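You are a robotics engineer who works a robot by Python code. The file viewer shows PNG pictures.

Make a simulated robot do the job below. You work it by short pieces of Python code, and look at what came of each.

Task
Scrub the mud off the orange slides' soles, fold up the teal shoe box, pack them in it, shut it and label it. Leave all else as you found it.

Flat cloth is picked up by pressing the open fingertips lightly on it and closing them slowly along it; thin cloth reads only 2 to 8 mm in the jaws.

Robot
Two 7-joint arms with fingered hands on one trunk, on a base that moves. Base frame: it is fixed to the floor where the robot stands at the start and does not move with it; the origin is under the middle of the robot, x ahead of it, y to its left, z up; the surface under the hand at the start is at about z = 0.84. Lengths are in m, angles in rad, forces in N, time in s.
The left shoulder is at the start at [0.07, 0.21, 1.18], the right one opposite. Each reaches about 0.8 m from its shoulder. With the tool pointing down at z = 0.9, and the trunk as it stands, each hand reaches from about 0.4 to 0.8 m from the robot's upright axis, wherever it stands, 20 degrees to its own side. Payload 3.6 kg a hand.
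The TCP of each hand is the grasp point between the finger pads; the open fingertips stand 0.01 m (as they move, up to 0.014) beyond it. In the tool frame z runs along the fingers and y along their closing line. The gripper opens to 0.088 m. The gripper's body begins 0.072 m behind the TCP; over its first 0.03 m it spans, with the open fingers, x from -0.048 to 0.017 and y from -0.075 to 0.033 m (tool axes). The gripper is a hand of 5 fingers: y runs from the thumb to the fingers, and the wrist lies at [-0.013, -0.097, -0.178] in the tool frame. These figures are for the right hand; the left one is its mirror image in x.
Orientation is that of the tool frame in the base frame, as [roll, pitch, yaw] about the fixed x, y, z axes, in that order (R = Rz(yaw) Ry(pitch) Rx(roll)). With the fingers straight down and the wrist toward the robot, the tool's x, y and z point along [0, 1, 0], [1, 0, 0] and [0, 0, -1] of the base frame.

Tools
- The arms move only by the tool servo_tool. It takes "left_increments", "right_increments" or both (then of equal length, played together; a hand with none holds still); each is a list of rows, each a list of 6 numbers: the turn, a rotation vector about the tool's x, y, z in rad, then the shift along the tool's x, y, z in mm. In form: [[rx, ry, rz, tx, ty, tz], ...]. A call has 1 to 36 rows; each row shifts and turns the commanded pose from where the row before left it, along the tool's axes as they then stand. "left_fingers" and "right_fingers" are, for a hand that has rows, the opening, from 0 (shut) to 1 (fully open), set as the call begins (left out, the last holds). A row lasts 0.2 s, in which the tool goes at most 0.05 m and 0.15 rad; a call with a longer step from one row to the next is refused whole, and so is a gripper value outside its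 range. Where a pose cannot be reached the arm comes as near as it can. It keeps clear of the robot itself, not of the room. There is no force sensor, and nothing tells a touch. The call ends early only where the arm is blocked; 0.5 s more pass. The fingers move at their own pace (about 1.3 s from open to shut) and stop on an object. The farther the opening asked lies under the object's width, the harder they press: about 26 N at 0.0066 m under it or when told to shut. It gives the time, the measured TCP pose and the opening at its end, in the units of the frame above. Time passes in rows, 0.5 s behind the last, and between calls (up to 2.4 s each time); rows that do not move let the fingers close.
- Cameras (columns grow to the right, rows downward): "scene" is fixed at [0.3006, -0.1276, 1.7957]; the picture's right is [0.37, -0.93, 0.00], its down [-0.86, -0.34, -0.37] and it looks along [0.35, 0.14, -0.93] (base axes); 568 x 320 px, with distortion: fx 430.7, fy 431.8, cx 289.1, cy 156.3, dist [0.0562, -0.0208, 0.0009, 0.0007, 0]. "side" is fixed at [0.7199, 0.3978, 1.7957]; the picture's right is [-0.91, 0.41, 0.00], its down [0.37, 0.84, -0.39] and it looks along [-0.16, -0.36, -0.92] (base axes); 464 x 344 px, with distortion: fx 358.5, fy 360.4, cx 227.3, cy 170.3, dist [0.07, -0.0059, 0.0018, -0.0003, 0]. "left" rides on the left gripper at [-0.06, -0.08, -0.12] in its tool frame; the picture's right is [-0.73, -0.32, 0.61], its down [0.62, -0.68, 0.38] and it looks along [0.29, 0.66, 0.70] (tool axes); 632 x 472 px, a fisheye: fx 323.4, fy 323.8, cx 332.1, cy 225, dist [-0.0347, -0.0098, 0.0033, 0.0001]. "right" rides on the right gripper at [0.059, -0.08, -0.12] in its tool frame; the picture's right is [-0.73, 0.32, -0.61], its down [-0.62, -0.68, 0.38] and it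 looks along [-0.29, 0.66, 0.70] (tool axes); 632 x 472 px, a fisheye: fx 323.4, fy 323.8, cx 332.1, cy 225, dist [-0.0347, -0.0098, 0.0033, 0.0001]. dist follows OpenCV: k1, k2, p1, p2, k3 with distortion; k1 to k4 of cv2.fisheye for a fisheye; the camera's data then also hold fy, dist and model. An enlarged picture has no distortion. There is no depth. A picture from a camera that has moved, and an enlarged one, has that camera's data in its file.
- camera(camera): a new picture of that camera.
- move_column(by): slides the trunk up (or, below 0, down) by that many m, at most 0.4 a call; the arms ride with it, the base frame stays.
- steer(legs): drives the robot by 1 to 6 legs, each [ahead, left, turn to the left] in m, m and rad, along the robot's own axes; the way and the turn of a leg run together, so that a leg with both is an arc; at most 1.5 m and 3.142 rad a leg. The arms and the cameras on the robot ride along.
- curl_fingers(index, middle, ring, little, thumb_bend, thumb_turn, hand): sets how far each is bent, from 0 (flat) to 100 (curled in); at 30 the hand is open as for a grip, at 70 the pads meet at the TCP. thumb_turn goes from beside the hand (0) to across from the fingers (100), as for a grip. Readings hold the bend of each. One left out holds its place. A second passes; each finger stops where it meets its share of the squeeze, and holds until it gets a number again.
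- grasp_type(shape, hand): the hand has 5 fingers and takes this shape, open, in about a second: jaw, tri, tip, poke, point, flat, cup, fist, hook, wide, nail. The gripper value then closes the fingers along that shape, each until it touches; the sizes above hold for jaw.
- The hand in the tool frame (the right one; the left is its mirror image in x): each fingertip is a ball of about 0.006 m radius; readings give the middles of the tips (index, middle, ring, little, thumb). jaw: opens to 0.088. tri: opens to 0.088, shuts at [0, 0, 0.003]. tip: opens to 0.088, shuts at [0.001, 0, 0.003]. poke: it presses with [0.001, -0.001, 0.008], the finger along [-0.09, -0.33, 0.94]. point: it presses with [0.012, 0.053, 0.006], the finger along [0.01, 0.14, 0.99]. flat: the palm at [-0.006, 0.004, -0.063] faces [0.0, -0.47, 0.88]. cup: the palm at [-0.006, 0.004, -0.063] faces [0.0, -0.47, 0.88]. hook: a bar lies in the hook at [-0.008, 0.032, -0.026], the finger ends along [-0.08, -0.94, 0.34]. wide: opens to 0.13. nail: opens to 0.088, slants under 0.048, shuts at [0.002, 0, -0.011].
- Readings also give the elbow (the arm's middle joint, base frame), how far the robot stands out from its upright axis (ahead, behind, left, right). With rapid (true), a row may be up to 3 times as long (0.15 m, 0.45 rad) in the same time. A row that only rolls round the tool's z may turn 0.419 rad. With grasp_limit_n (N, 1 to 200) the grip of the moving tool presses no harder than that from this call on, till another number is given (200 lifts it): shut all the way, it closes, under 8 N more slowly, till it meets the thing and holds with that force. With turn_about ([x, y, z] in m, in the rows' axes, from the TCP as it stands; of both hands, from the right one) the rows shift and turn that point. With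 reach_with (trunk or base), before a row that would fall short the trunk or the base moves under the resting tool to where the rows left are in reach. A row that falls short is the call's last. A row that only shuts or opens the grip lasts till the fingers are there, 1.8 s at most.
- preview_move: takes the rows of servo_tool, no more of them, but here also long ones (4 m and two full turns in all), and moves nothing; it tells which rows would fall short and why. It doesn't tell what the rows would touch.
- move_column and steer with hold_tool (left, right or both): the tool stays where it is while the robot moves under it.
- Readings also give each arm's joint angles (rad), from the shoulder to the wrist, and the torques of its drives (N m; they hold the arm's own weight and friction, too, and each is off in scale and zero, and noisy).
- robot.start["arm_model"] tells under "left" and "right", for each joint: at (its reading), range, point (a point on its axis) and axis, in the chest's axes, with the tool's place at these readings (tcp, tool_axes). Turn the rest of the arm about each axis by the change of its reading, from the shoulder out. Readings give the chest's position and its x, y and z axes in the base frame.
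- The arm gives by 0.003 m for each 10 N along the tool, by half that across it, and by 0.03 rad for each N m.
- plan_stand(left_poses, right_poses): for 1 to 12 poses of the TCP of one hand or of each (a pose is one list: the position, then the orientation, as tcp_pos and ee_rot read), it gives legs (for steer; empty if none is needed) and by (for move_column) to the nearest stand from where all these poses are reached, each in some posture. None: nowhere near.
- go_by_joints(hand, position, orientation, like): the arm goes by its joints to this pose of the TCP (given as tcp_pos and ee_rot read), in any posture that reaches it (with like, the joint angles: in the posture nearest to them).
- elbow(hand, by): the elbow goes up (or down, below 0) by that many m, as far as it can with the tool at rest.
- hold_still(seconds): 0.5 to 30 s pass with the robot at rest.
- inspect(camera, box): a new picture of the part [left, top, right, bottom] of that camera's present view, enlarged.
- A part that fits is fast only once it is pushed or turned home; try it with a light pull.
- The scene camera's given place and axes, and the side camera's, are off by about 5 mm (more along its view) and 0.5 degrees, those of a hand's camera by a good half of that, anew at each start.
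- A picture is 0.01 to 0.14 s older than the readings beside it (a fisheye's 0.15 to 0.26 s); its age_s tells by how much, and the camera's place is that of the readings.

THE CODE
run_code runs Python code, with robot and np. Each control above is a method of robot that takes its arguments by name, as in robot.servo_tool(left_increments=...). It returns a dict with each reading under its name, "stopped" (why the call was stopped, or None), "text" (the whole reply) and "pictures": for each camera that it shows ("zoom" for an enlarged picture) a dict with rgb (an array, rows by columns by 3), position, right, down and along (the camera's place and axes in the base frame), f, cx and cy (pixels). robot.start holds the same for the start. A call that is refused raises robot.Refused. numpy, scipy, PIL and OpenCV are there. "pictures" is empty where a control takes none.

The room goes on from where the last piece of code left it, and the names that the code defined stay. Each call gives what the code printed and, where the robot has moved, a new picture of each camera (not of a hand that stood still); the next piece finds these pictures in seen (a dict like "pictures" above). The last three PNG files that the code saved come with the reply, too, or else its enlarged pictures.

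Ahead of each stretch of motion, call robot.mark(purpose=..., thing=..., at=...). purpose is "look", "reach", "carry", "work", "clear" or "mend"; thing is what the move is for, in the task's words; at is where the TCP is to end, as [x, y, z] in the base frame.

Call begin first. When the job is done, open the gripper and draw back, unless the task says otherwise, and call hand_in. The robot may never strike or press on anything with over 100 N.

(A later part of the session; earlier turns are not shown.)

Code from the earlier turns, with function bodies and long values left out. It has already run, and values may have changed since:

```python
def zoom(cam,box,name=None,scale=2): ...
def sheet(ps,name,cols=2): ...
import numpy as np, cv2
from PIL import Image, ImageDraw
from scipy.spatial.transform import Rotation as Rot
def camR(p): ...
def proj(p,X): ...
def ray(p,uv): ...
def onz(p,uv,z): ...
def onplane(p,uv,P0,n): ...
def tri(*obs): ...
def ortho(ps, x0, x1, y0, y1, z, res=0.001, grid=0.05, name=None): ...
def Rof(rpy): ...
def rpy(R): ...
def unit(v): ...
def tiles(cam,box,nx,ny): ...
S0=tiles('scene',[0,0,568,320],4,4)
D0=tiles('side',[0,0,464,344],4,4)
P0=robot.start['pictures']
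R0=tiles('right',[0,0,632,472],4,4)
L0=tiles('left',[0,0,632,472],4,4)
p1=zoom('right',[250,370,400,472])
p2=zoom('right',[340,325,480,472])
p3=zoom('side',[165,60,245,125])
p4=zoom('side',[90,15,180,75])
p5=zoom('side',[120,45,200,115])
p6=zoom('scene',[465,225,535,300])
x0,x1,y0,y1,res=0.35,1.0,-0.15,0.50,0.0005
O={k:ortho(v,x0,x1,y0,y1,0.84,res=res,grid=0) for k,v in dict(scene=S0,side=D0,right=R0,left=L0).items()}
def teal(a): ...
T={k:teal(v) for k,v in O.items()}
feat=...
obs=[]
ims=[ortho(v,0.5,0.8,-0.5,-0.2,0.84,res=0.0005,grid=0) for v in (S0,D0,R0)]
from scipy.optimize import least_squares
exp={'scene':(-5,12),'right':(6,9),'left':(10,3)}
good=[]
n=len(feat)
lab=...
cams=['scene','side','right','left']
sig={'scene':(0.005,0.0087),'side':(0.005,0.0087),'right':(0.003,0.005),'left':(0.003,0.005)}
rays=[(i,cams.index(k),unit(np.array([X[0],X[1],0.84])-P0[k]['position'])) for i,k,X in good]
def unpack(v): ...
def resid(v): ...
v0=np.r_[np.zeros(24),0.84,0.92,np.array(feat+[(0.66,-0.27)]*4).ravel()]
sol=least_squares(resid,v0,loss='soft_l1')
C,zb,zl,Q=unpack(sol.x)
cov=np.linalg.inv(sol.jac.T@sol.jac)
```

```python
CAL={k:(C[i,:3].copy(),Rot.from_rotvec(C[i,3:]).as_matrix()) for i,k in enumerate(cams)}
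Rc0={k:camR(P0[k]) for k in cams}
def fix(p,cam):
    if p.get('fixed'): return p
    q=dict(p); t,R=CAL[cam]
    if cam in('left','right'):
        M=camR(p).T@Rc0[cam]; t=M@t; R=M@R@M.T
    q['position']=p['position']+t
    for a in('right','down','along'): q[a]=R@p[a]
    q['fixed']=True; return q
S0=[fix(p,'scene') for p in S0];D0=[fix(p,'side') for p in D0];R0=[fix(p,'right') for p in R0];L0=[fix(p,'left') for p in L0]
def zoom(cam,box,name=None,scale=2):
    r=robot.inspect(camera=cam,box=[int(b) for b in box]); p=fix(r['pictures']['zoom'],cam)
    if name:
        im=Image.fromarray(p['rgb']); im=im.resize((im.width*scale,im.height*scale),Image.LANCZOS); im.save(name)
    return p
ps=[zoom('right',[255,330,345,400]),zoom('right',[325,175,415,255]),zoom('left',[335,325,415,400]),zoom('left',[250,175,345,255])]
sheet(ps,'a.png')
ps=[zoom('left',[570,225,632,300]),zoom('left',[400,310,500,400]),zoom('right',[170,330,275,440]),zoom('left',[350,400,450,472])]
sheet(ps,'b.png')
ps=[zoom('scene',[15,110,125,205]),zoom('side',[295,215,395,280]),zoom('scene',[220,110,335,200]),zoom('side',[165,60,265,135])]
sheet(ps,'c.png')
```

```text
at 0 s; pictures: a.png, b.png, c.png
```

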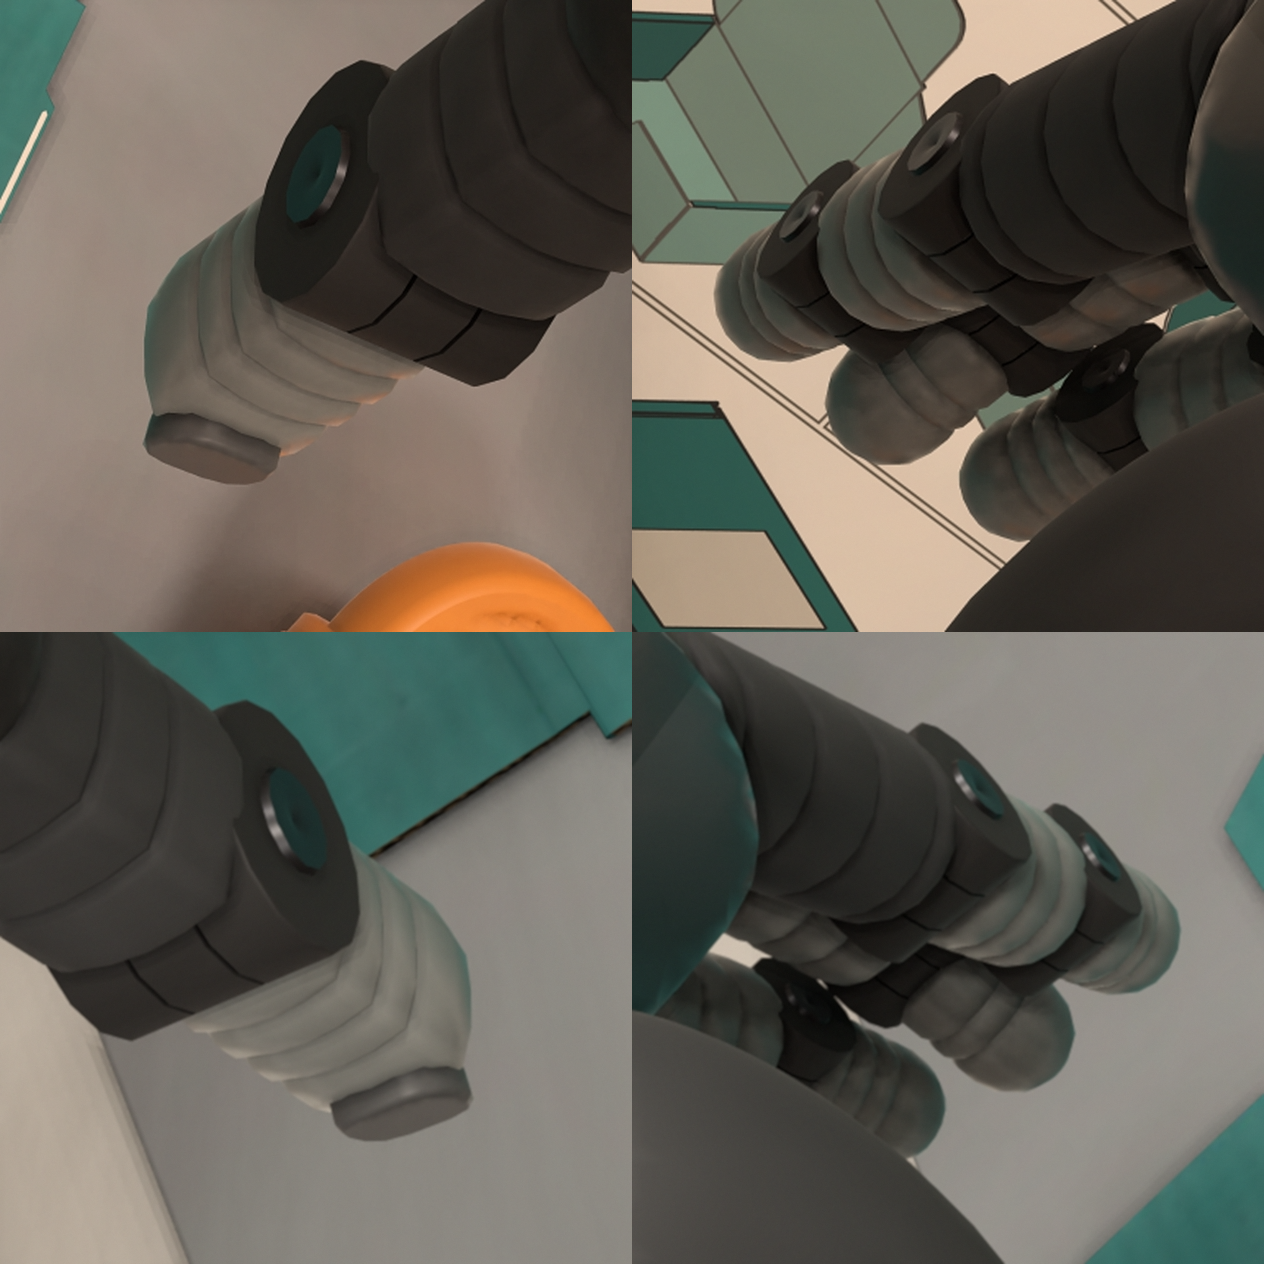

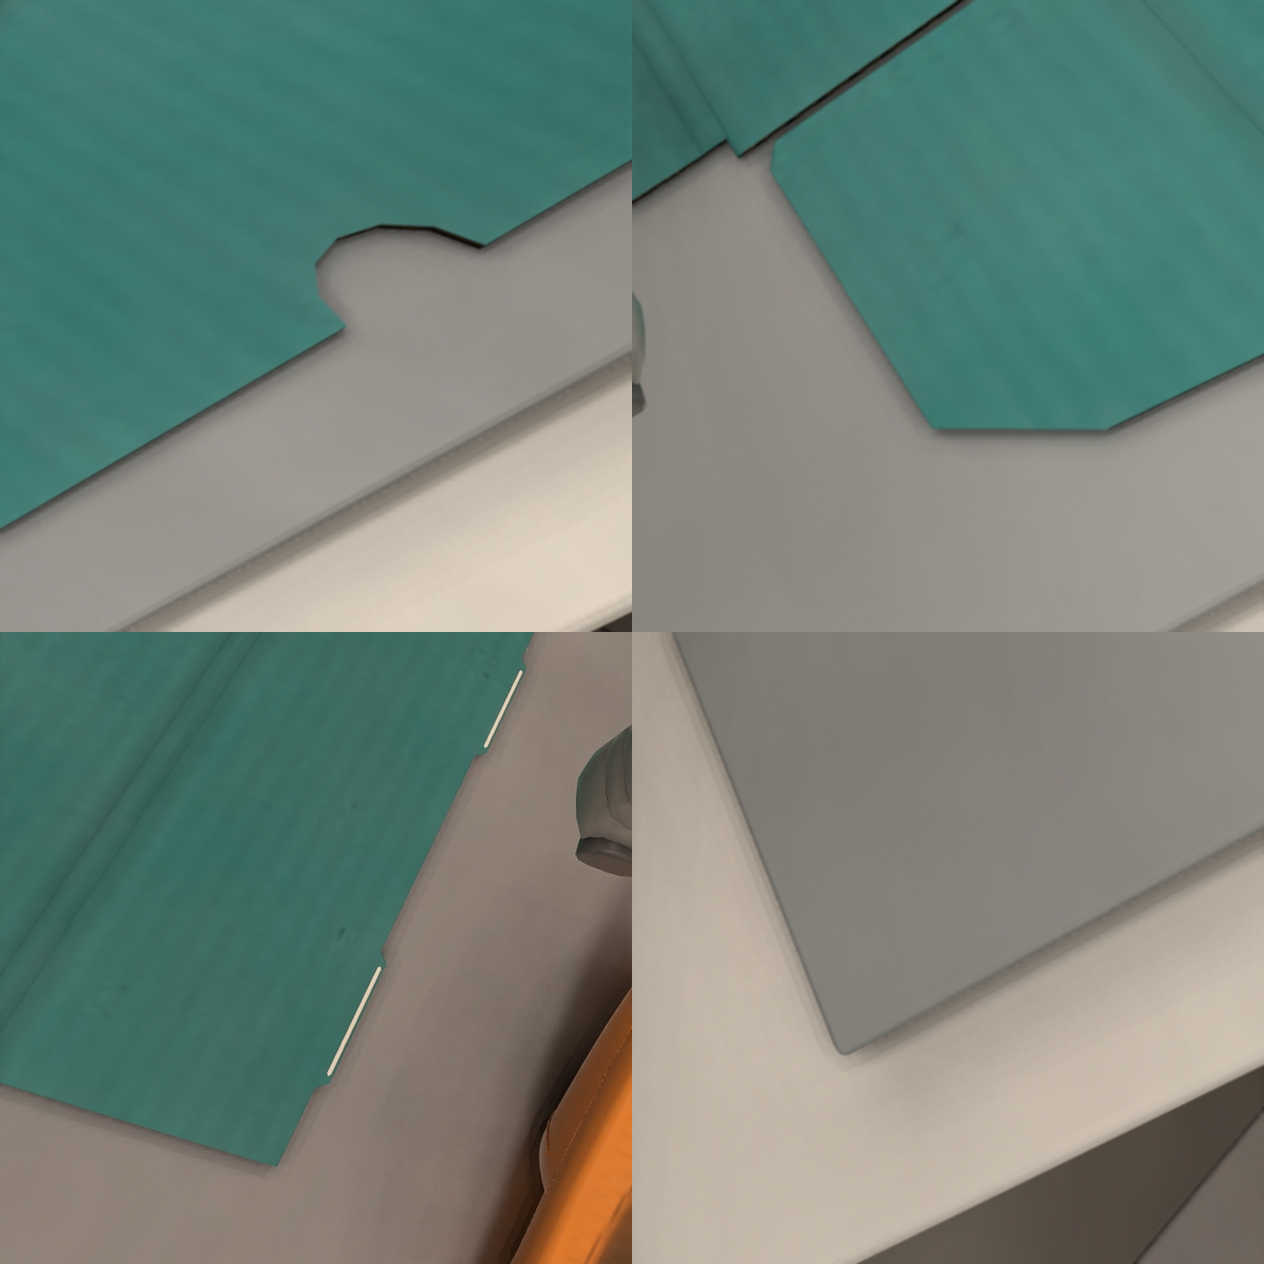

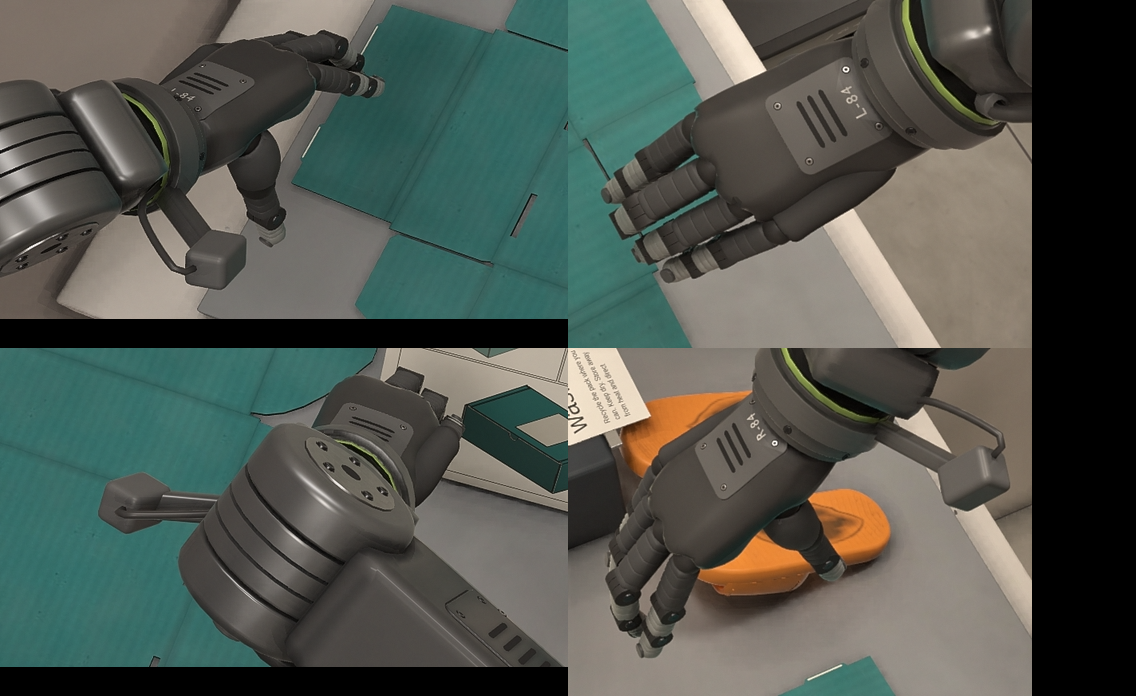

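```python
z=0.858
ims=[ortho(v,0.50,0.80,-0.56,-0.42,z,res=0.0004,grid=0.02) for v in (S0,D0,R0)]
Image.fromarray(np.hstack(ims)).save('a.png')
ims=[ortho(v,0.41,0.63,-0.36,-0.13,0.875,res=0.0004,grid=0.02) for v in (S0,D0,R0)]
Image.fromarray(np.hstack(ims)).save('b.png')
```

```text
at 0 s; pictures: a.png, b.png
```

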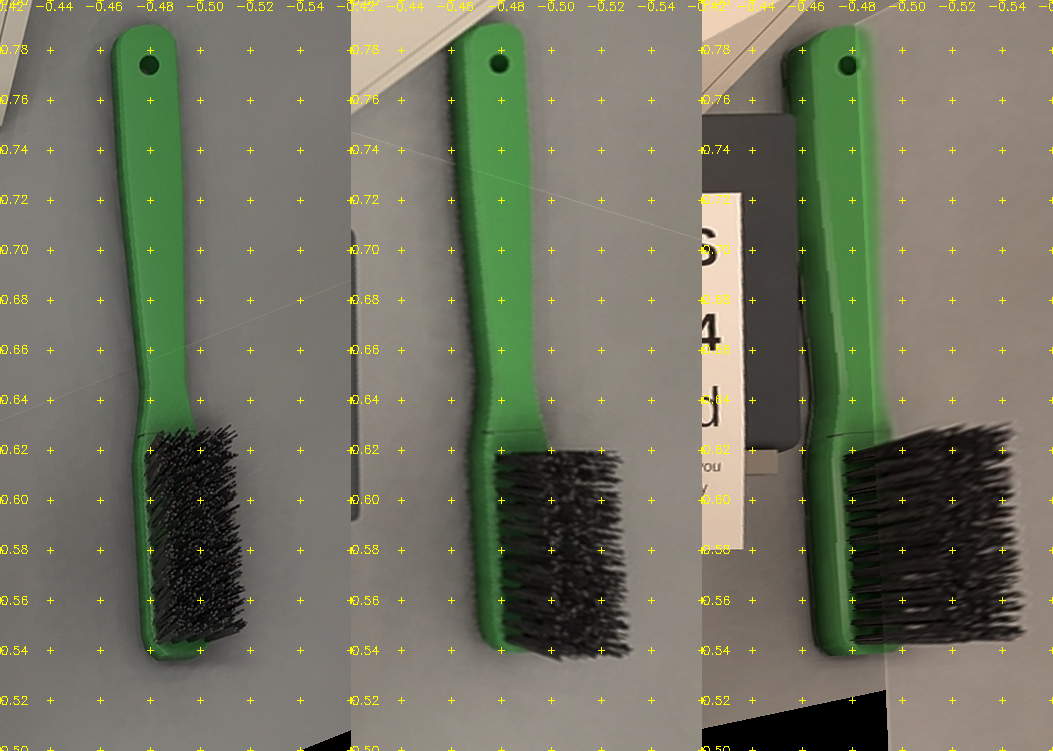

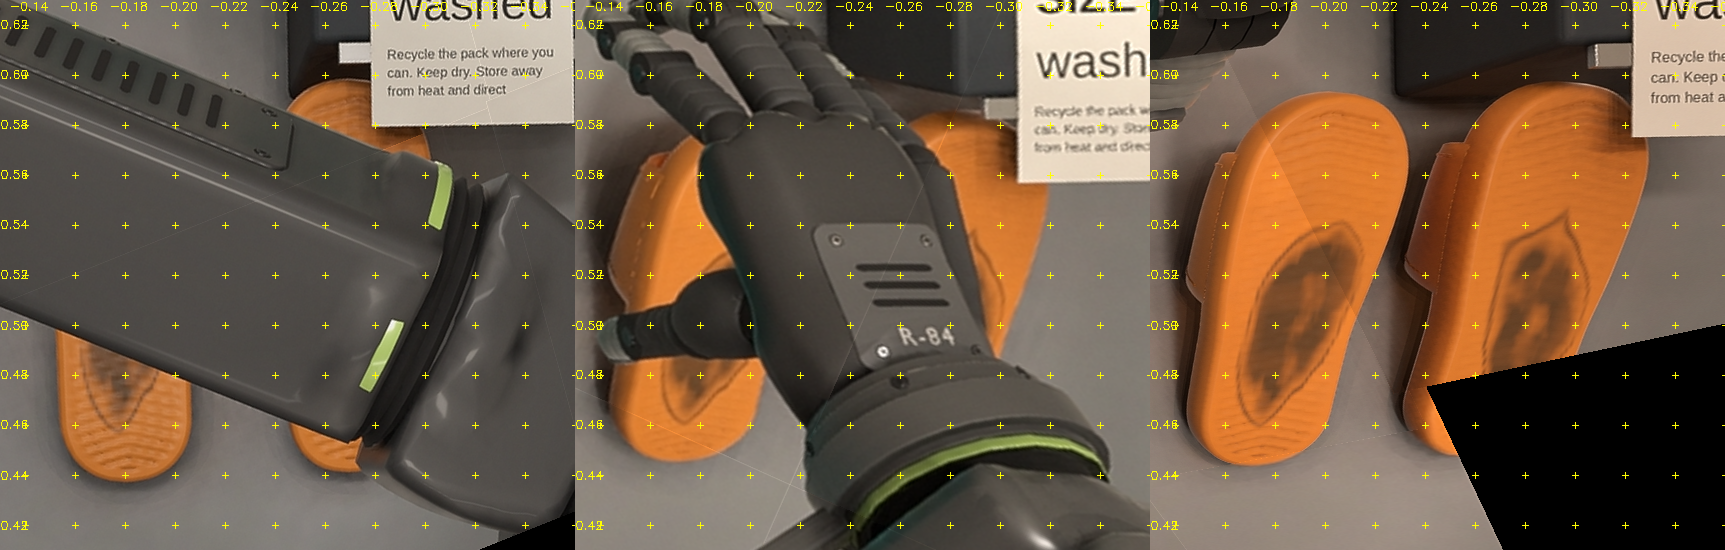

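```python
lib2=r'''
AM=robot.start['arm_model']
ST=dict(robot.start)
def upd(r):
    for k,v in r.items():
        if k not in('pictures','text'): ST[k]=v
    if r.get('stopped'): print('STOPPED:',r['stopped'])
    return r
def pose(h): return np.array(ST[h+'_tcp_pos'],float),Rof(ST[h+'_ee_rot'])
def chest(): return np.array(ST['chest position'],float),np.array(ST['chest axes'],float).T
def _rot(a,t):
    K=np.array([[0,-a[2],a[1]],[a[2],0,-a[0]],[-a[1],a[0],0]]); return np.eye(3)+np.sin(t)*K+(1-np.cos(t))*K@K
AX={h:[unit(a) for a in AM[h]['axis']] for h in('left','right')}
PT={h:np.array(AM[h]['point']) for h in('left','right')}
TA={h:Rot.from_matrix(np.array(AM[h]['tool_axes']).T).as_matrix() for h in('left','right')}
def fk(h,q,ch=None):
    cp,cR=ch if ch is not None else chest()
    R=cR.copy(); t=cp.copy(); pts=[]; axs=[]
    for i in range(7):
        p=PT[h][i]; pts.append(R@p+t); axs.append(R@AX[h][i])
        Ri=_rot(AX[h][i],q[i]-AM[h]['at'][i]); t=t+R@(p-Ri@p); R=R@Ri
    return R@np.array(AM[h]['tcp'])+t,R@TA[h],np.array(pts),np.array(axs)
def ik(h,p,R,q0,ch=None,it=80,center=0.02):
    lo,hi=np.array(AM[h]['range']).T; q=np.clip(np.array(q0,float),lo+.01,hi-.01); mid=(lo+hi)/2
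    for k in range(it):
        P,Rr,pts,axs=fk(h,q,ch)
        e=np.r_[p-P,0.25*Rot.from_matrix(R@Rr.T).as_rotvec()]
        J=np.vstack([np.cross(axs,P-pts).T,0.25*axs.T])
        u=(q-mid)/(hi-lo)*2
        w=1/(1+np.minimum(np.abs(u),.995)**8/(1-np.minimum(np.abs(u),.995)**2)*0.5)
        Jp=(w[:,None]*J.T)@np.linalg.inv((J*w)@J.T+1e-4*np.eye(6))
        dq=Jp@e
        if k<it-10: 
            g=-center*u**5*5; dq+=g-Jp@(J@g)
        elif np.linalg.norm(e)<2e-4: break
        s=np.abs(dq).max(); 
        if s>0.3: dq*=0.3/s
        q=np.clip(q+dq,lo+.005,hi-.005)
    P,Rr,pts,axs=fk(h,q,ch)
    return q,np.linalg.norm(p-P),np.linalg.norm(Rot.from_matrix(R@Rr.T).as_rotvec())
def margin(h,q):
    lo,hi=np.array(AM[h]['range']).T; return np.minimum(q-lo,hi-q).min()
def Rzy(z,y):
    z=unit(z); y=np.asarray(y,float); y=unit(y-z*(y@z)); return np.stack([np.cross(y,z),y,z],1)
def rx(d): return Rot.from_euler('x',d,degrees=True).as_matrix()
def ry(d): return Rot.from_euler('y',d,degrees=True).as_matrix()
def rz(d): return Rot.from_euler('z',d,degrees=True).as_matrix()
RD=Rzy([0,0,-1],[1,0,0])
def check(h,poses,ch=None,q0=None,quiet=False):
    q=np.array(ST[h+'_joint angles']) if q0 is None else q0; out=[]
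    for p,R in poses:
        q,ep,er=ik(h,np.asarray(p,float),R,q,ch); out.append((q,ep,er))
        if not quiet: print(h,np.round(p,3),'err %.4f %.3f margin %.2f'%(ep,er,margin(h,q)),np.round(q,2),'elbow',np.round(fk(h,q,ch)[2][3],2))
    return out
'''
open('lib2.py','w').write(lib2); exec(lib2)
for h in('left','right'):
    P,R,pts,axs=fk(h,ST[h+'_joint angles']); print(P,pose(h)[0],Rot.from_matrix(R.T@pose(h)[1]).as_rotvec())
    print((pts[3:]-P)@R)
r=robot.preview_move(right_increments=[[0,0,0,-400,0,0],[0,0,1.57,0,100,100]]); print(r['text'])
```

```text
[0.4532 0.3391 1.0198] [0.4562 0.3396 1.0198] [-0.001  -0.0028  0.0015]
[[ 0.1726 -0.3331 -0.1128]
 [ 0.1365 -0.2446 -0.1329]
 [ 0.0125 -0.0969 -0.1779]
 [ 0.0126 -0.0638 -0.134 ]]
[ 0.5866 -0.0297  1.078 ] [ 0.5894 -0.0281  1.0764] [ 0.007  -0.0027  0.0005]
[[-0.2733 -0.2276 -0.1526]
 [-0.1971 -0.1676 -0.1638]
 [-0.0126 -0.097  -0.1778]
 [-0.0126 -0.0638 -0.1339]]
right hand would fall short: row 2 (row 2: joint 6 at its end (1 is at the shoulder); short by 0.011 m and 0.105 rad; no clear posture reaches the last pose from here; it does with the base 0.1 m ahead and 0.0 to the left; it does with the tool turned by [0.0, -0.524, 0.0] rad about the base axes; with reach_with the robot looks for a place from which the rows are in reach)
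right fingertips at the last pose, as now bent (base frame): [[0.693, -0.48, 0.975], [0.679, -0.481, 0.974], [0.665, -0.481, 0.977], [0.652, -0.479, 0.993], [0.688, -0.381, 0.976]]
at 0 s; pictures: scene, side
```

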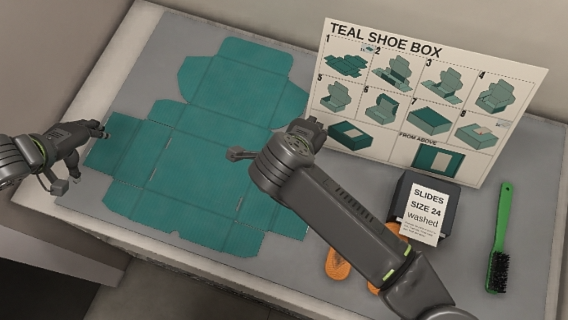

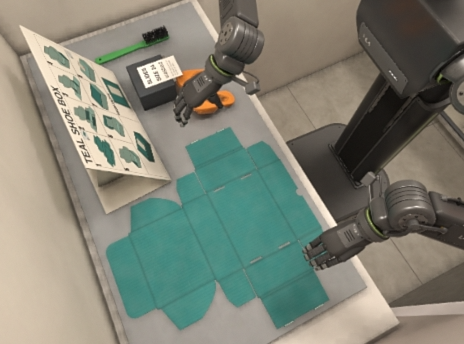

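```python
def big(cam,name,nx=3,ny=3,scale=3):
    p=fix(robot.camera(camera=cam)['pictures'][cam],cam); h,w=p['rgb'].shape[:2]
    ts=tiles(cam,[0,0,w,h],nx,ny)
    q=dict(p); q.pop('model',None); q.pop('dist',None); q['f']=p['f']*scale; q['fy']=q['f']; q['cx']=p['cx']*scale; q['cy']=p['cy']*scale
    U,V=np.meshgrid(np.arange(w*scale),np.arange(h*scale))
    D=np.stack([(U-q['cx'])/q['f'],(V-q['cy'])/q['f'],np.ones_like(U,float)],-1)@camR(q)+q['position']
    out=np.zeros((h*scale,w*scale,3),np.uint8)
    for t in ts:
        uv=proj(t,D).astype(np.float32); hh,ww=t['rgb'].shape[:2]
        ok=(uv[...,0]>=1)&(uv[...,0]<=ww-2)&(uv[...,1]>=1)&(uv[...,1]<=hh-2)
        out[ok]=cv2.remap(t['rgb'],uv[...,0],uv[...,1],cv2.INTER_LINEAR)[ok]
    q['rgb']=out; Image.fromarray(out).save(name); return q
qa=big('side','a.png'); qb=big('scene','b.png')
```

```text
at 0 s; pictures: a.png, b.png
```

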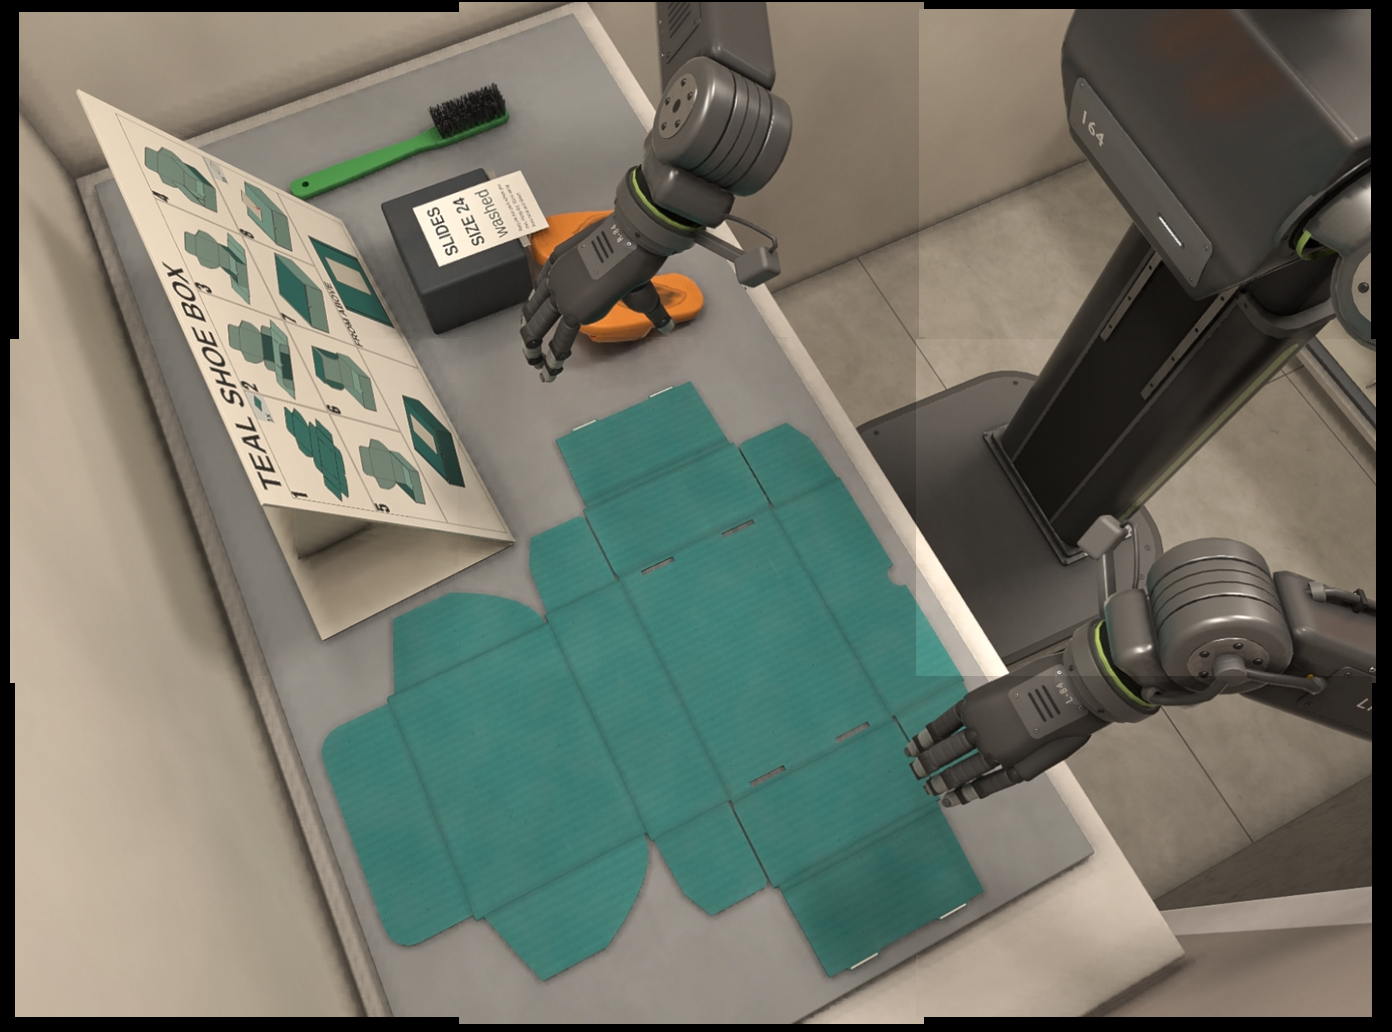

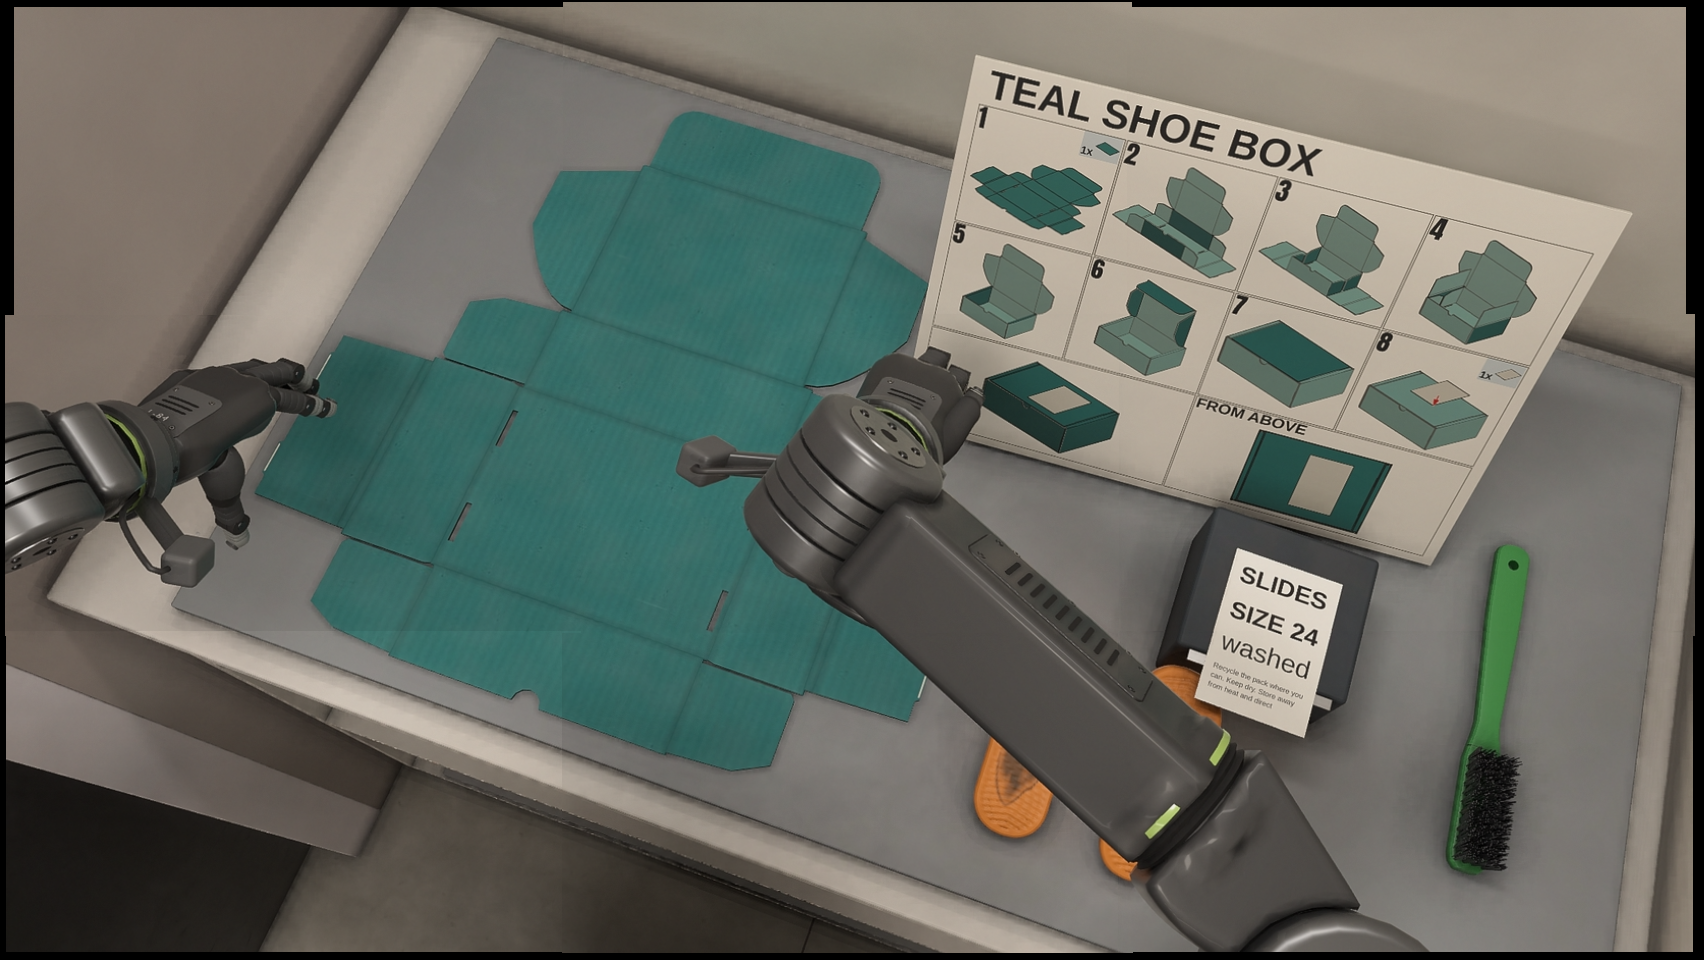

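```python
print('right wall foot',[onz(qa,u,0) for u in [(775,288),(1080,165)]])
print('left wall foot side',[onz(qa,u,0) for u in [(1160,900),(1340,795)]],'scene',[onz(qb,u,0) for u in [(262,948),(410,770)]])
print('table',[onz(qa,u,0.843) for u in [(583,3),(80,178),(1183,953)]],[onz(qb,u,0.843) for u in [(48,598),(410,10)]])
print('card top L',tri((qa,(265,505)),(qb,(976,56))),'top R',tri((qa,(79,91)),(qb,(1632,213))))
print('card foot',onz(qa,(514,542),0.847),onz(qa,(324,639),0.847),onz(qb,(1431,565),0.847))
print('strip',tri((qa,(1165,912)),(qb,(380,810))),tri((qa,(1175,935)),(qb,(357,856))))
print('base',[onz(qa,u,0.25) for u in [(862,425),(1020,372),(1160,550),(1010,665)]])
print('mat',[onz(qa,u,0.846) for u in [(570,12),(1094,852)]],onz(qb,(498,38),0.846))
print('disp',[onz(qb,u,0.921) for u in [(1218,508),(1378,562),(1340,700),(1182,640)]])
```

```text
right wall foot [array([ 0.0446, -0.657 ,  0.    ]), array([-0.6746, -0.6736,  0.    ])]
left wall foot side [array([-0.007,  0.618,  0.   ]), array([-0.3665,  0.6018,  0.    ])] scene [array([0.0704, 0.612 , 0.    ]), array([0.3426, 0.5469, 0.    ])]
table [array([ 0.3952, -0.62  ,  0.843 ]), array([ 0.9996, -0.6016,  0.843 ]), array([0.3415, 0.5563, 0.843 ])] [array([0.336 , 0.5499, 0.843 ]), array([0.937 , 0.5753, 0.843 ])]
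card top L (array([0.8638, 0.0142, 1.1128]), array([0.001, 0.001])) top R (array([ 0.9031, -0.407 ,  1.1141]), array([0.0008, 0.0008]))
card foot [ 0.7143 -0.0023  0.847 ] [0.9051 0.0163 0.847 ] [ 0.7557 -0.4245  0.847 ]
strip (array([0.2331, 0.4923, 0.4229]), array([0.1038, 0.1038])) (array([0.1771, 0.5434, 0.2771]), array([0.1008, 0.1008]))
base [array([ 0.126 , -0.2164,  0.25  ]), array([-0.158 , -0.1977,  0.25  ]), array([-0.1917,  0.1607,  0.25  ]), array([0.1122, 0.2234, 0.25  ])]
mat [array([ 0.4158, -0.6096,  0.846 ]), array([0.3661, 0.4591, 0.846 ])] [0.9369 0.4825 0.846 ]
disp [array([ 0.7056, -0.2483,  0.921 ]), array([ 0.7087, -0.3657,  0.921 ]), array([ 0.6014, -0.3646,  0.921 ]), array([ 0.6015, -0.2521,  0.921 ])]
at 0 s; pictures: none, as the robot has not moved
```

```python
pl=fix(P0['left'],'left')
for u in [(30,68),(110,117),(200,166)]:
    print([onplane(pl,u,[xb,0.6,0],[1,0.04,0]) for xb in (0.945,0.96)])
ps=[zoom('scene',[0,190,150,320]),zoom('side',[370,240,464,344]),zoom('left',[330,380,632,472]),zoom('left',[170,250,400,472])]
sheet(ps,'a.png')
```

```text
[array([0.9455, 0.5863, 1.3644]), array([0.9602, 0.5942, 1.3702])]
[array([0.9456, 0.5851, 1.1444]), array([0.9603, 0.5929, 1.1444])]
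[array([0.946 , 0.5762, 0.9233]), array([0.9606, 0.5839, 0.9176])]
at 0 s; pictures: a.png
```

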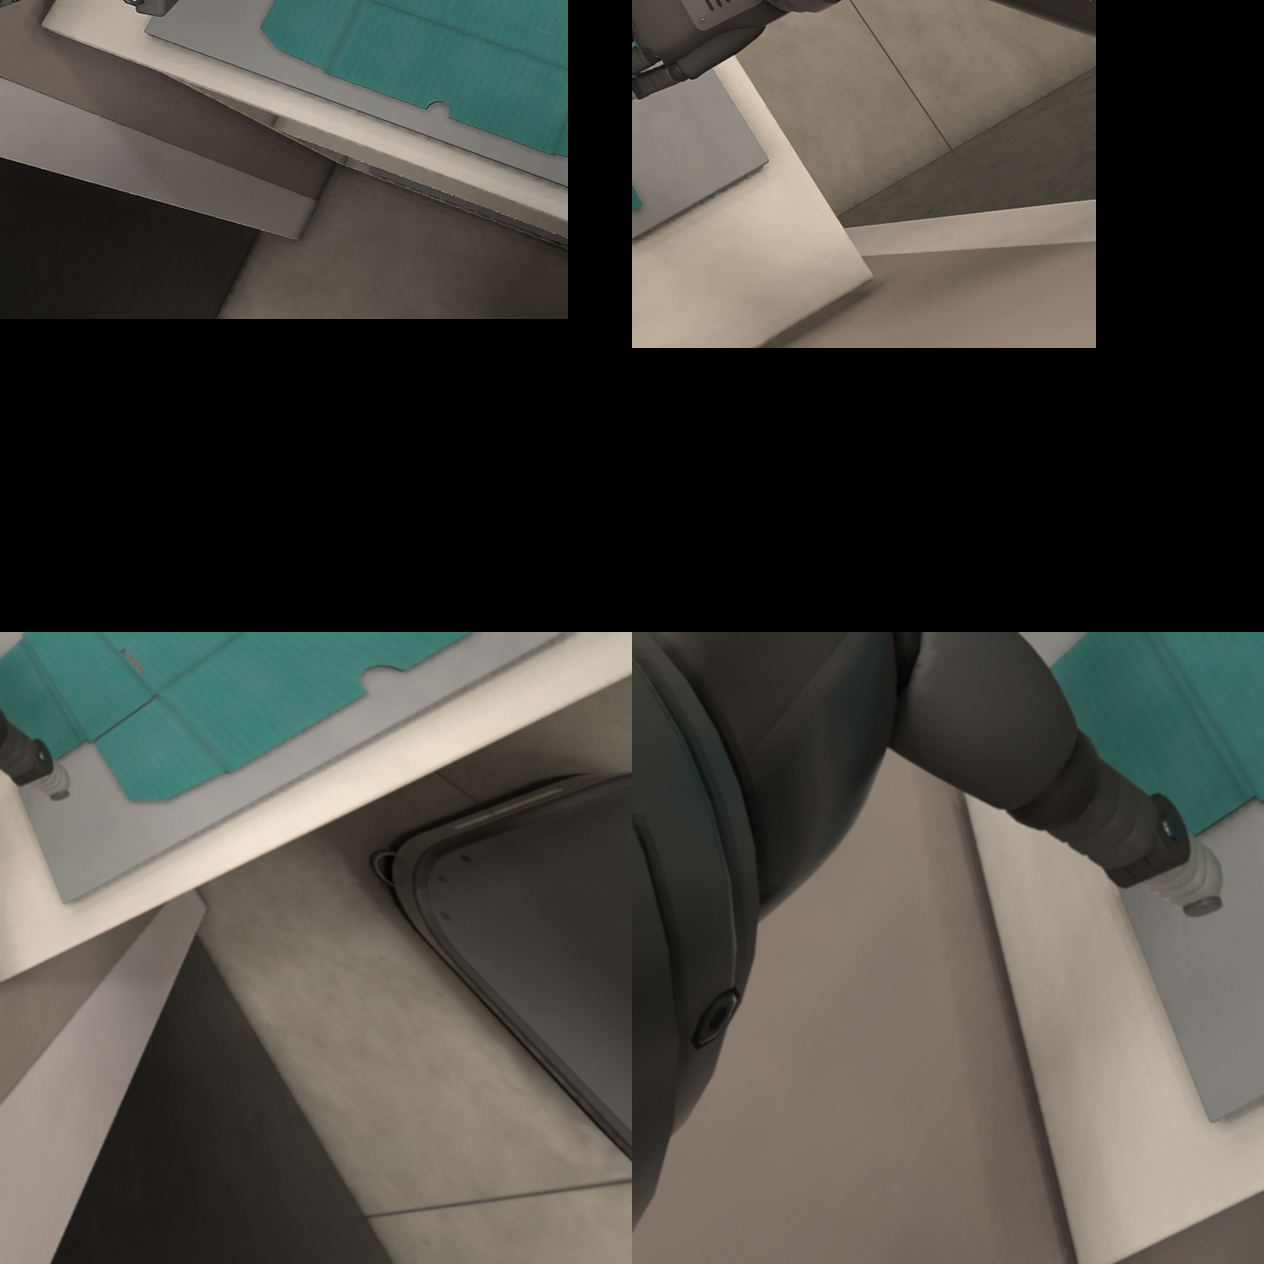

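```python
import time
def stand(x,y,hd,dz): return np.array([x,y,1.178+dz]),rz(np.degrees(hd))
SEED={'left':[np.array(s) for s in([0.4,1.2,-0.25,2.0,1.1,-1.0,0.7],[1.0,0.5,-0.8,1.6,0.5,-0.5,0.5],[0.8,0.3,-0.3,1.4,-1.0,0.8,1.5],[1.2,0.8,-1,1.5,2,-1,-1],[1.2,0.5,-1,1.5,-2,1,-2],[1.2,0.5,-1,1.5,-2,1,2])]}
SEED['right']=SEED['left']
def wallgap(pts):
    g=[]
    for p,r in((pts[3],0.072),(pts[4],0.06),(pts[5],0.06),((pts[4]+pts[5])/2,0.055)):
        g.append(p[1]-r-(-0.658+0.024*p[0])); g.append((0.54 if p[0]>0.13 else 0.6)-p[1]-r)
        if p[0]>0.3: g.append(p[2]-r-0.85)
    return min(g)
def bestik(h,p,R,ch,seeds=None):
    out=[]
    for s in (seeds or SEED[h]):
        q,ep,er=ik(h,np.array(p,float),R,s,ch,it=45)
        if ep<0.002 and er<0.01: out.append((margin(h,q),wallgap(fk(h,q,ch)[2]),q))
    out.sort(key=lambda t:-min(t[0],t[1]*6)); return out
Rb=rz(-2.6)
K=[('right',[0.71,-0.4825,0.856],ry(-8)@Rb@Rzy([0,0,-1],[0,-1,0])),
   ('left',[0.46,-0.26,0.90],ry(-17)@RD),('left',[0.53,-0.17,0.92],ry(-17)@RD),
   ('left',[0.46,-0.26,0.90],ry(-17)@rz(-30)@RD),
   ('right',[0.56,-0.27,0.89],rz(70)@RD)]
t=time.time()
for b in [(0.08,-0.05,-0.3,0),(0.08,-0.1,-0.15,0),(0.1,-0.1,-0.3,0),(0.1,-0.1,-0.3,0.1),(0.05,-0.1,-0.3,-0.08),(0.1,-0.12,0,0),(0.1,-0.05,-0.45,0)]:
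    print(b)
    for h,p,R in K:
        o=bestik(h,p,R,stand(*b))
        print('   ',h,p,[(round(m,2),round(g,2),np.round(q,1).tolist()) for m,g,q in o[:2]])
print(time.time()-t)
```

```text
(0.08, -0.05, -0.3, 0)
    right [0.71, -0.4825, 0.856] []
    left [0.46, -0.26, 0.9] []
    left [0.53, -0.17, 0.92] [(np.float64(0.1), np.float64(0.15), [2.1, -0.1, -2.4, 2.1, -2.2, 1.3, -0.5]), (np.float64(0.08), np.float64(0.15), [2.1, -0.1, -2.4, 2.1, 1.0, -1.3, 2.6])]
    left [0.46, -0.26, 0.9] [(np.float64(0.13), np.float64(0.14), [1.9, -0.2, -2.3, 2.0, -2.4, 1.3, -0.9]), (np.float64(0.11), np.float64(0.14), [1.9, -0.2, -2.3, 2.0, 0.8, -1.3, 2.3])]
    right [0.56, -0.27, 0.89] [(np.float64(0.41), np.float64(0.08), [1.3, 0.6, -1.5, 1.5, 1.8, -1.0, -0.8]), (np.float64(0.39), np.float64(0.08), [1.2, 0.6, -1.4, 1.5, -1.4, 1.0, 2.3])]
(0.08, -0.1, -0.15, 0)
    right [0.71, -0.4825, 0.856] [(np.float64(0.15), np.float64(0.12), [1.1, -0.3, 0.8, 0.6, -1.4, -1.3, 1.4]), (np.float64(0.14), np.float64(0.12), [1.1, -0.3, 0.8, 0.6, -1.4, -1.3, 1.4])]
    left [0.46, -0.26, 0.9] []
    left [0.53, -0.17, 0.92] [(np.float64(0.11), np.float64(0.15), [2.1, -0.1, -2.4, 2.1, -2.3, 1.3, -0.5]), (np.float64(0.09), np.float64(0.15), [2.0, -0.1, -2.4, 2.1, 0.8, -1.3, 2.6])]
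    left [0.46, -0.26, 0.9] [(np.float64(0.13), np.float64(0.14), [1.9, -0.2, -2.3, 2.0, -2.5, 1.3, -0.9]), (np.float64(0.11), np.float64(0.14), [1.9, -0.2, -2.3, 2.0, 0.7, -1.3, 2.2])]
    right [0.56, -0.27, 0.89] [(np.float64(0.36), np.float64(0.04), [1.0, 0.7, -1.2, 1.7, 1.5, -1.1, -0.6]), (np.float64(0.39), np.float64(0.04), [1.1, 0.8, -1.3, 1.7, -1.6, 1.0, 2.6])]
(0.1, -0.1, -0.3, 0)
    right [0.71, -0.4825, 0.856] [(np.float64(0.13), np.float64(0.12), [1.4, -0.0, -2.0, 0.4, -1.9, 1.3, -1.2]), (np.float64(0.12), np.float64(0.12), [1.4, -0.0, -1.9, 0.4, 1.2, -1.3, 2.0])]
    left [0.46, -0.26, 0.9] []
    left [0.53, -0.17, 0.92] [(np.float64(0.06), np.float64(0.15), [2.1, -0.1, -2.5, 2.3, -2.2, 1.3, -0.3]), (np.float64(0.05), np.float64(0.15), [2.1, -0.1, -2.5, 2.3, 0.9, -1.4, 2.8])]
    left [0.46, -0.26, 0.9] [(np.float64(0.1), np.float64(0.14), [2.0, -0.3, -2.4, 2.2, -2.4, 1.3, -0.7]), (np.float64(0.08), np.float64(0.14), [2.0, -0.2, -2.3, 2.2, 0.8, -1.3, 2.5])]
    right [0.56, -0.27, 0.89] [(np.float64(0.36), np.float64(0.05), [1.1, 0.6, -1.3, 1.6, 1.6, -1.1, -0.6]), (np.float64(0.39), np.float64(0.04), [1.2, 0.6, -1.4, 1.6, -1.6, 1.0, 2.5])]
(0.1, -0.1, -0.3, 0.1)
    right [0.71, -0.4825, 0.856] []
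    left [0.46, -0.26, 0.9] [(np.float64(0.13), np.float64(0.13), [-0.2, -0.3, -0.8, 1.8, -1.1, -1.3, 1.0]), (np.float64(0.13), np.float64(0.13), [-0.2, -0.3, -0.8, 1.8, -1.1, -1.3, 1.0])]
    left [0.53, -0.17, 0.92] [(np.float64(0.21), np.float64(0.12), [-0.2, -0.2, -0.5, 2.1, -0.8, -1.2, 0.7]), (np.float64(0.21), np.float64(0.12), [-0.2, -0.2, -0.5, 2.1, -0.8, -1.2, 0.7])]
    left [0.46, -0.26, 0.9] [(np.float64(0.26), np.float64(0.14), [-0.2, -0.1, -0.8, 2.0, -0.7, -1.2, 0.4]), (np.float64(0.26), np.float64(0.14), [-0.2, -0.1, -0.8, 2.0, -0.7, -1.2, 0.4])]
    right [0.56, -0.27, 0.89] [(np.float64(0.45), np.float64(0.07), [0.9, 0.5, -1.3, 1.4, -1.7, 1.0, 2.4]), (np.float64(0.47), np.float64(0.07), [0.9, 0.5, -1.3, 1.4, -1.7, 0.9, 2.4])]
(0.05, -0.1, -0.3, -0.08)
    right [0.71, -0.4825, 0.856] []
    left [0.46, -0.26, 0.9] [(np.float64(0.14), np.float64(0.13), [2.3, -0.2, -2.3, 2.1, -1.9, 1.3, -0.5]), (np.float64(0.12), np.float64(0.13), [2.3, -0.2, -2.3, 2.0, 1.2, -1.3, 2.6])]
    left [0.53, -0.17, 0.92] [(np.float64(0.12), np.float64(0.15), [2.3, 0.2, -2.4, 2.2, -2.2, 1.3, -0.7]), (np.float64(0.11), np.float64(0.15), [2.2, 0.2, -2.4, 2.2, 1.0, -1.3, 2.4])]
    left [0.46, -0.26, 0.9] [(np.float64(0.2), np.float64(0.14), [2.2, 0.0, -2.2, 2.2, -2.3, 1.2, -1.0]), (np.float64(0.17), np.float64(0.14), [2.1, 0.0, -2.2, 2.2, 0.8, -1.2, 2.1])]
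    right [0.56, -0.27, 0.89] [(np.float64(0.38), np.float64(0.06), [1.5, 0.5, -1.5, 1.4, -1.3, 1.0, 2.5]), (np.float64(0.39), np.float64(0.06), [1.5, 0.5, -1.5, 1.4, -1.3, 1.0, 2.5])]
(0.1, -0.12, 0, 0)
    right [0.71, -0.4825, 0.856] [(np.float64(0.11), np.float64(0.1), [1.6, 0.6, -2.3, 1.1, -1.8, 1.3, -0.7]), (np.float64(0.11), np.float64(0.1), [1.6, 0.6, -2.3, 1.1, -1.8, 1.3, -0.7])]
    left [0.46, -0.26, 0.9] []
    left [0.53, -0.17, 0.92] [(np.float64(0.12), np.float64(0.15), [2.1, -0.2, -2.3, 2.1, -2.3, 1.3, -0.5]), (np.float64(0.1), np.float64(0.15), [2.0, -0.2, -2.3, 2.1, 0.8, -1.3, 2.6])]
    left [0.46, -0.26, 0.9] [(np.float64(0.11), np.float64(0.14), [1.9, -0.3, -2.2, 2.1, -2.5, 1.3, -1.0]), (np.float64(0.09), np.float64(0.14), [1.9, -0.3, -2.2, 2.1, 0.6, -1.3, 2.2])]
    right [0.56, -0.27, 0.89] [(np.float64(0.3), np.float64(0.01), [0.8, 0.9, -1.0, 1.9, -1.7, 1.1, 2.7]), (np.float64(0.37), np.float64(0.01), [0.9, 1.0, -1.0, 1.9, 1.4, -1.0, -0.4])]
(0.1, -0.05, -0.45, 0)
    right [0.71, -0.4825, 0.856] []
    left [0.46, -0.26, 0.9] [(np.float64(0.0), np.float64(0.13), [2.0, -0.4, -2.3, 1.9, 1.3, -1.4, 2.8]), (np.float64(0.0), np.float64(0.13), [2.0, -0.4, -2.3, 1.9, -1.9, 1.4, -0.3])]
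    left [0.53, -0.17, 0.92] [(np.float64(0.06), np.float64(0.15), [2.1, -0.1, -2.5, 2.2, -2.1, 1.4, -0.3]), (np.float64(0.05), np.float64(0.15), [2.1, -0.1, -2.5, 2.2, 1.0, -1.4, 2.8])]
    left [0.46, -0.26, 0.9] [(np.float64(0.11), np.float64(0.14), [2.0, -0.2, -2.4, 2.1, -2.3, 1.3, -0.7]), (np.float64(0.09), np.float64(0.14), [2.0, -0.2, -2.4, 2.1, 0.9, -1.3, 2.5])]
    right [0.56, -0.27, 0.89] [(np.float64(0.4), np.float64(0.09), [1.3, 0.4, -1.5, 1.4, 1.8, -1.0, -0.9]), (np.float64(0.39), np.float64(0.09), [1.3, 0.4, -1.5, 1.4, -1.3, 1.0, 2.3])]
8.174076080322266
at 0 s; pictures: none, as the robot has not moved
```

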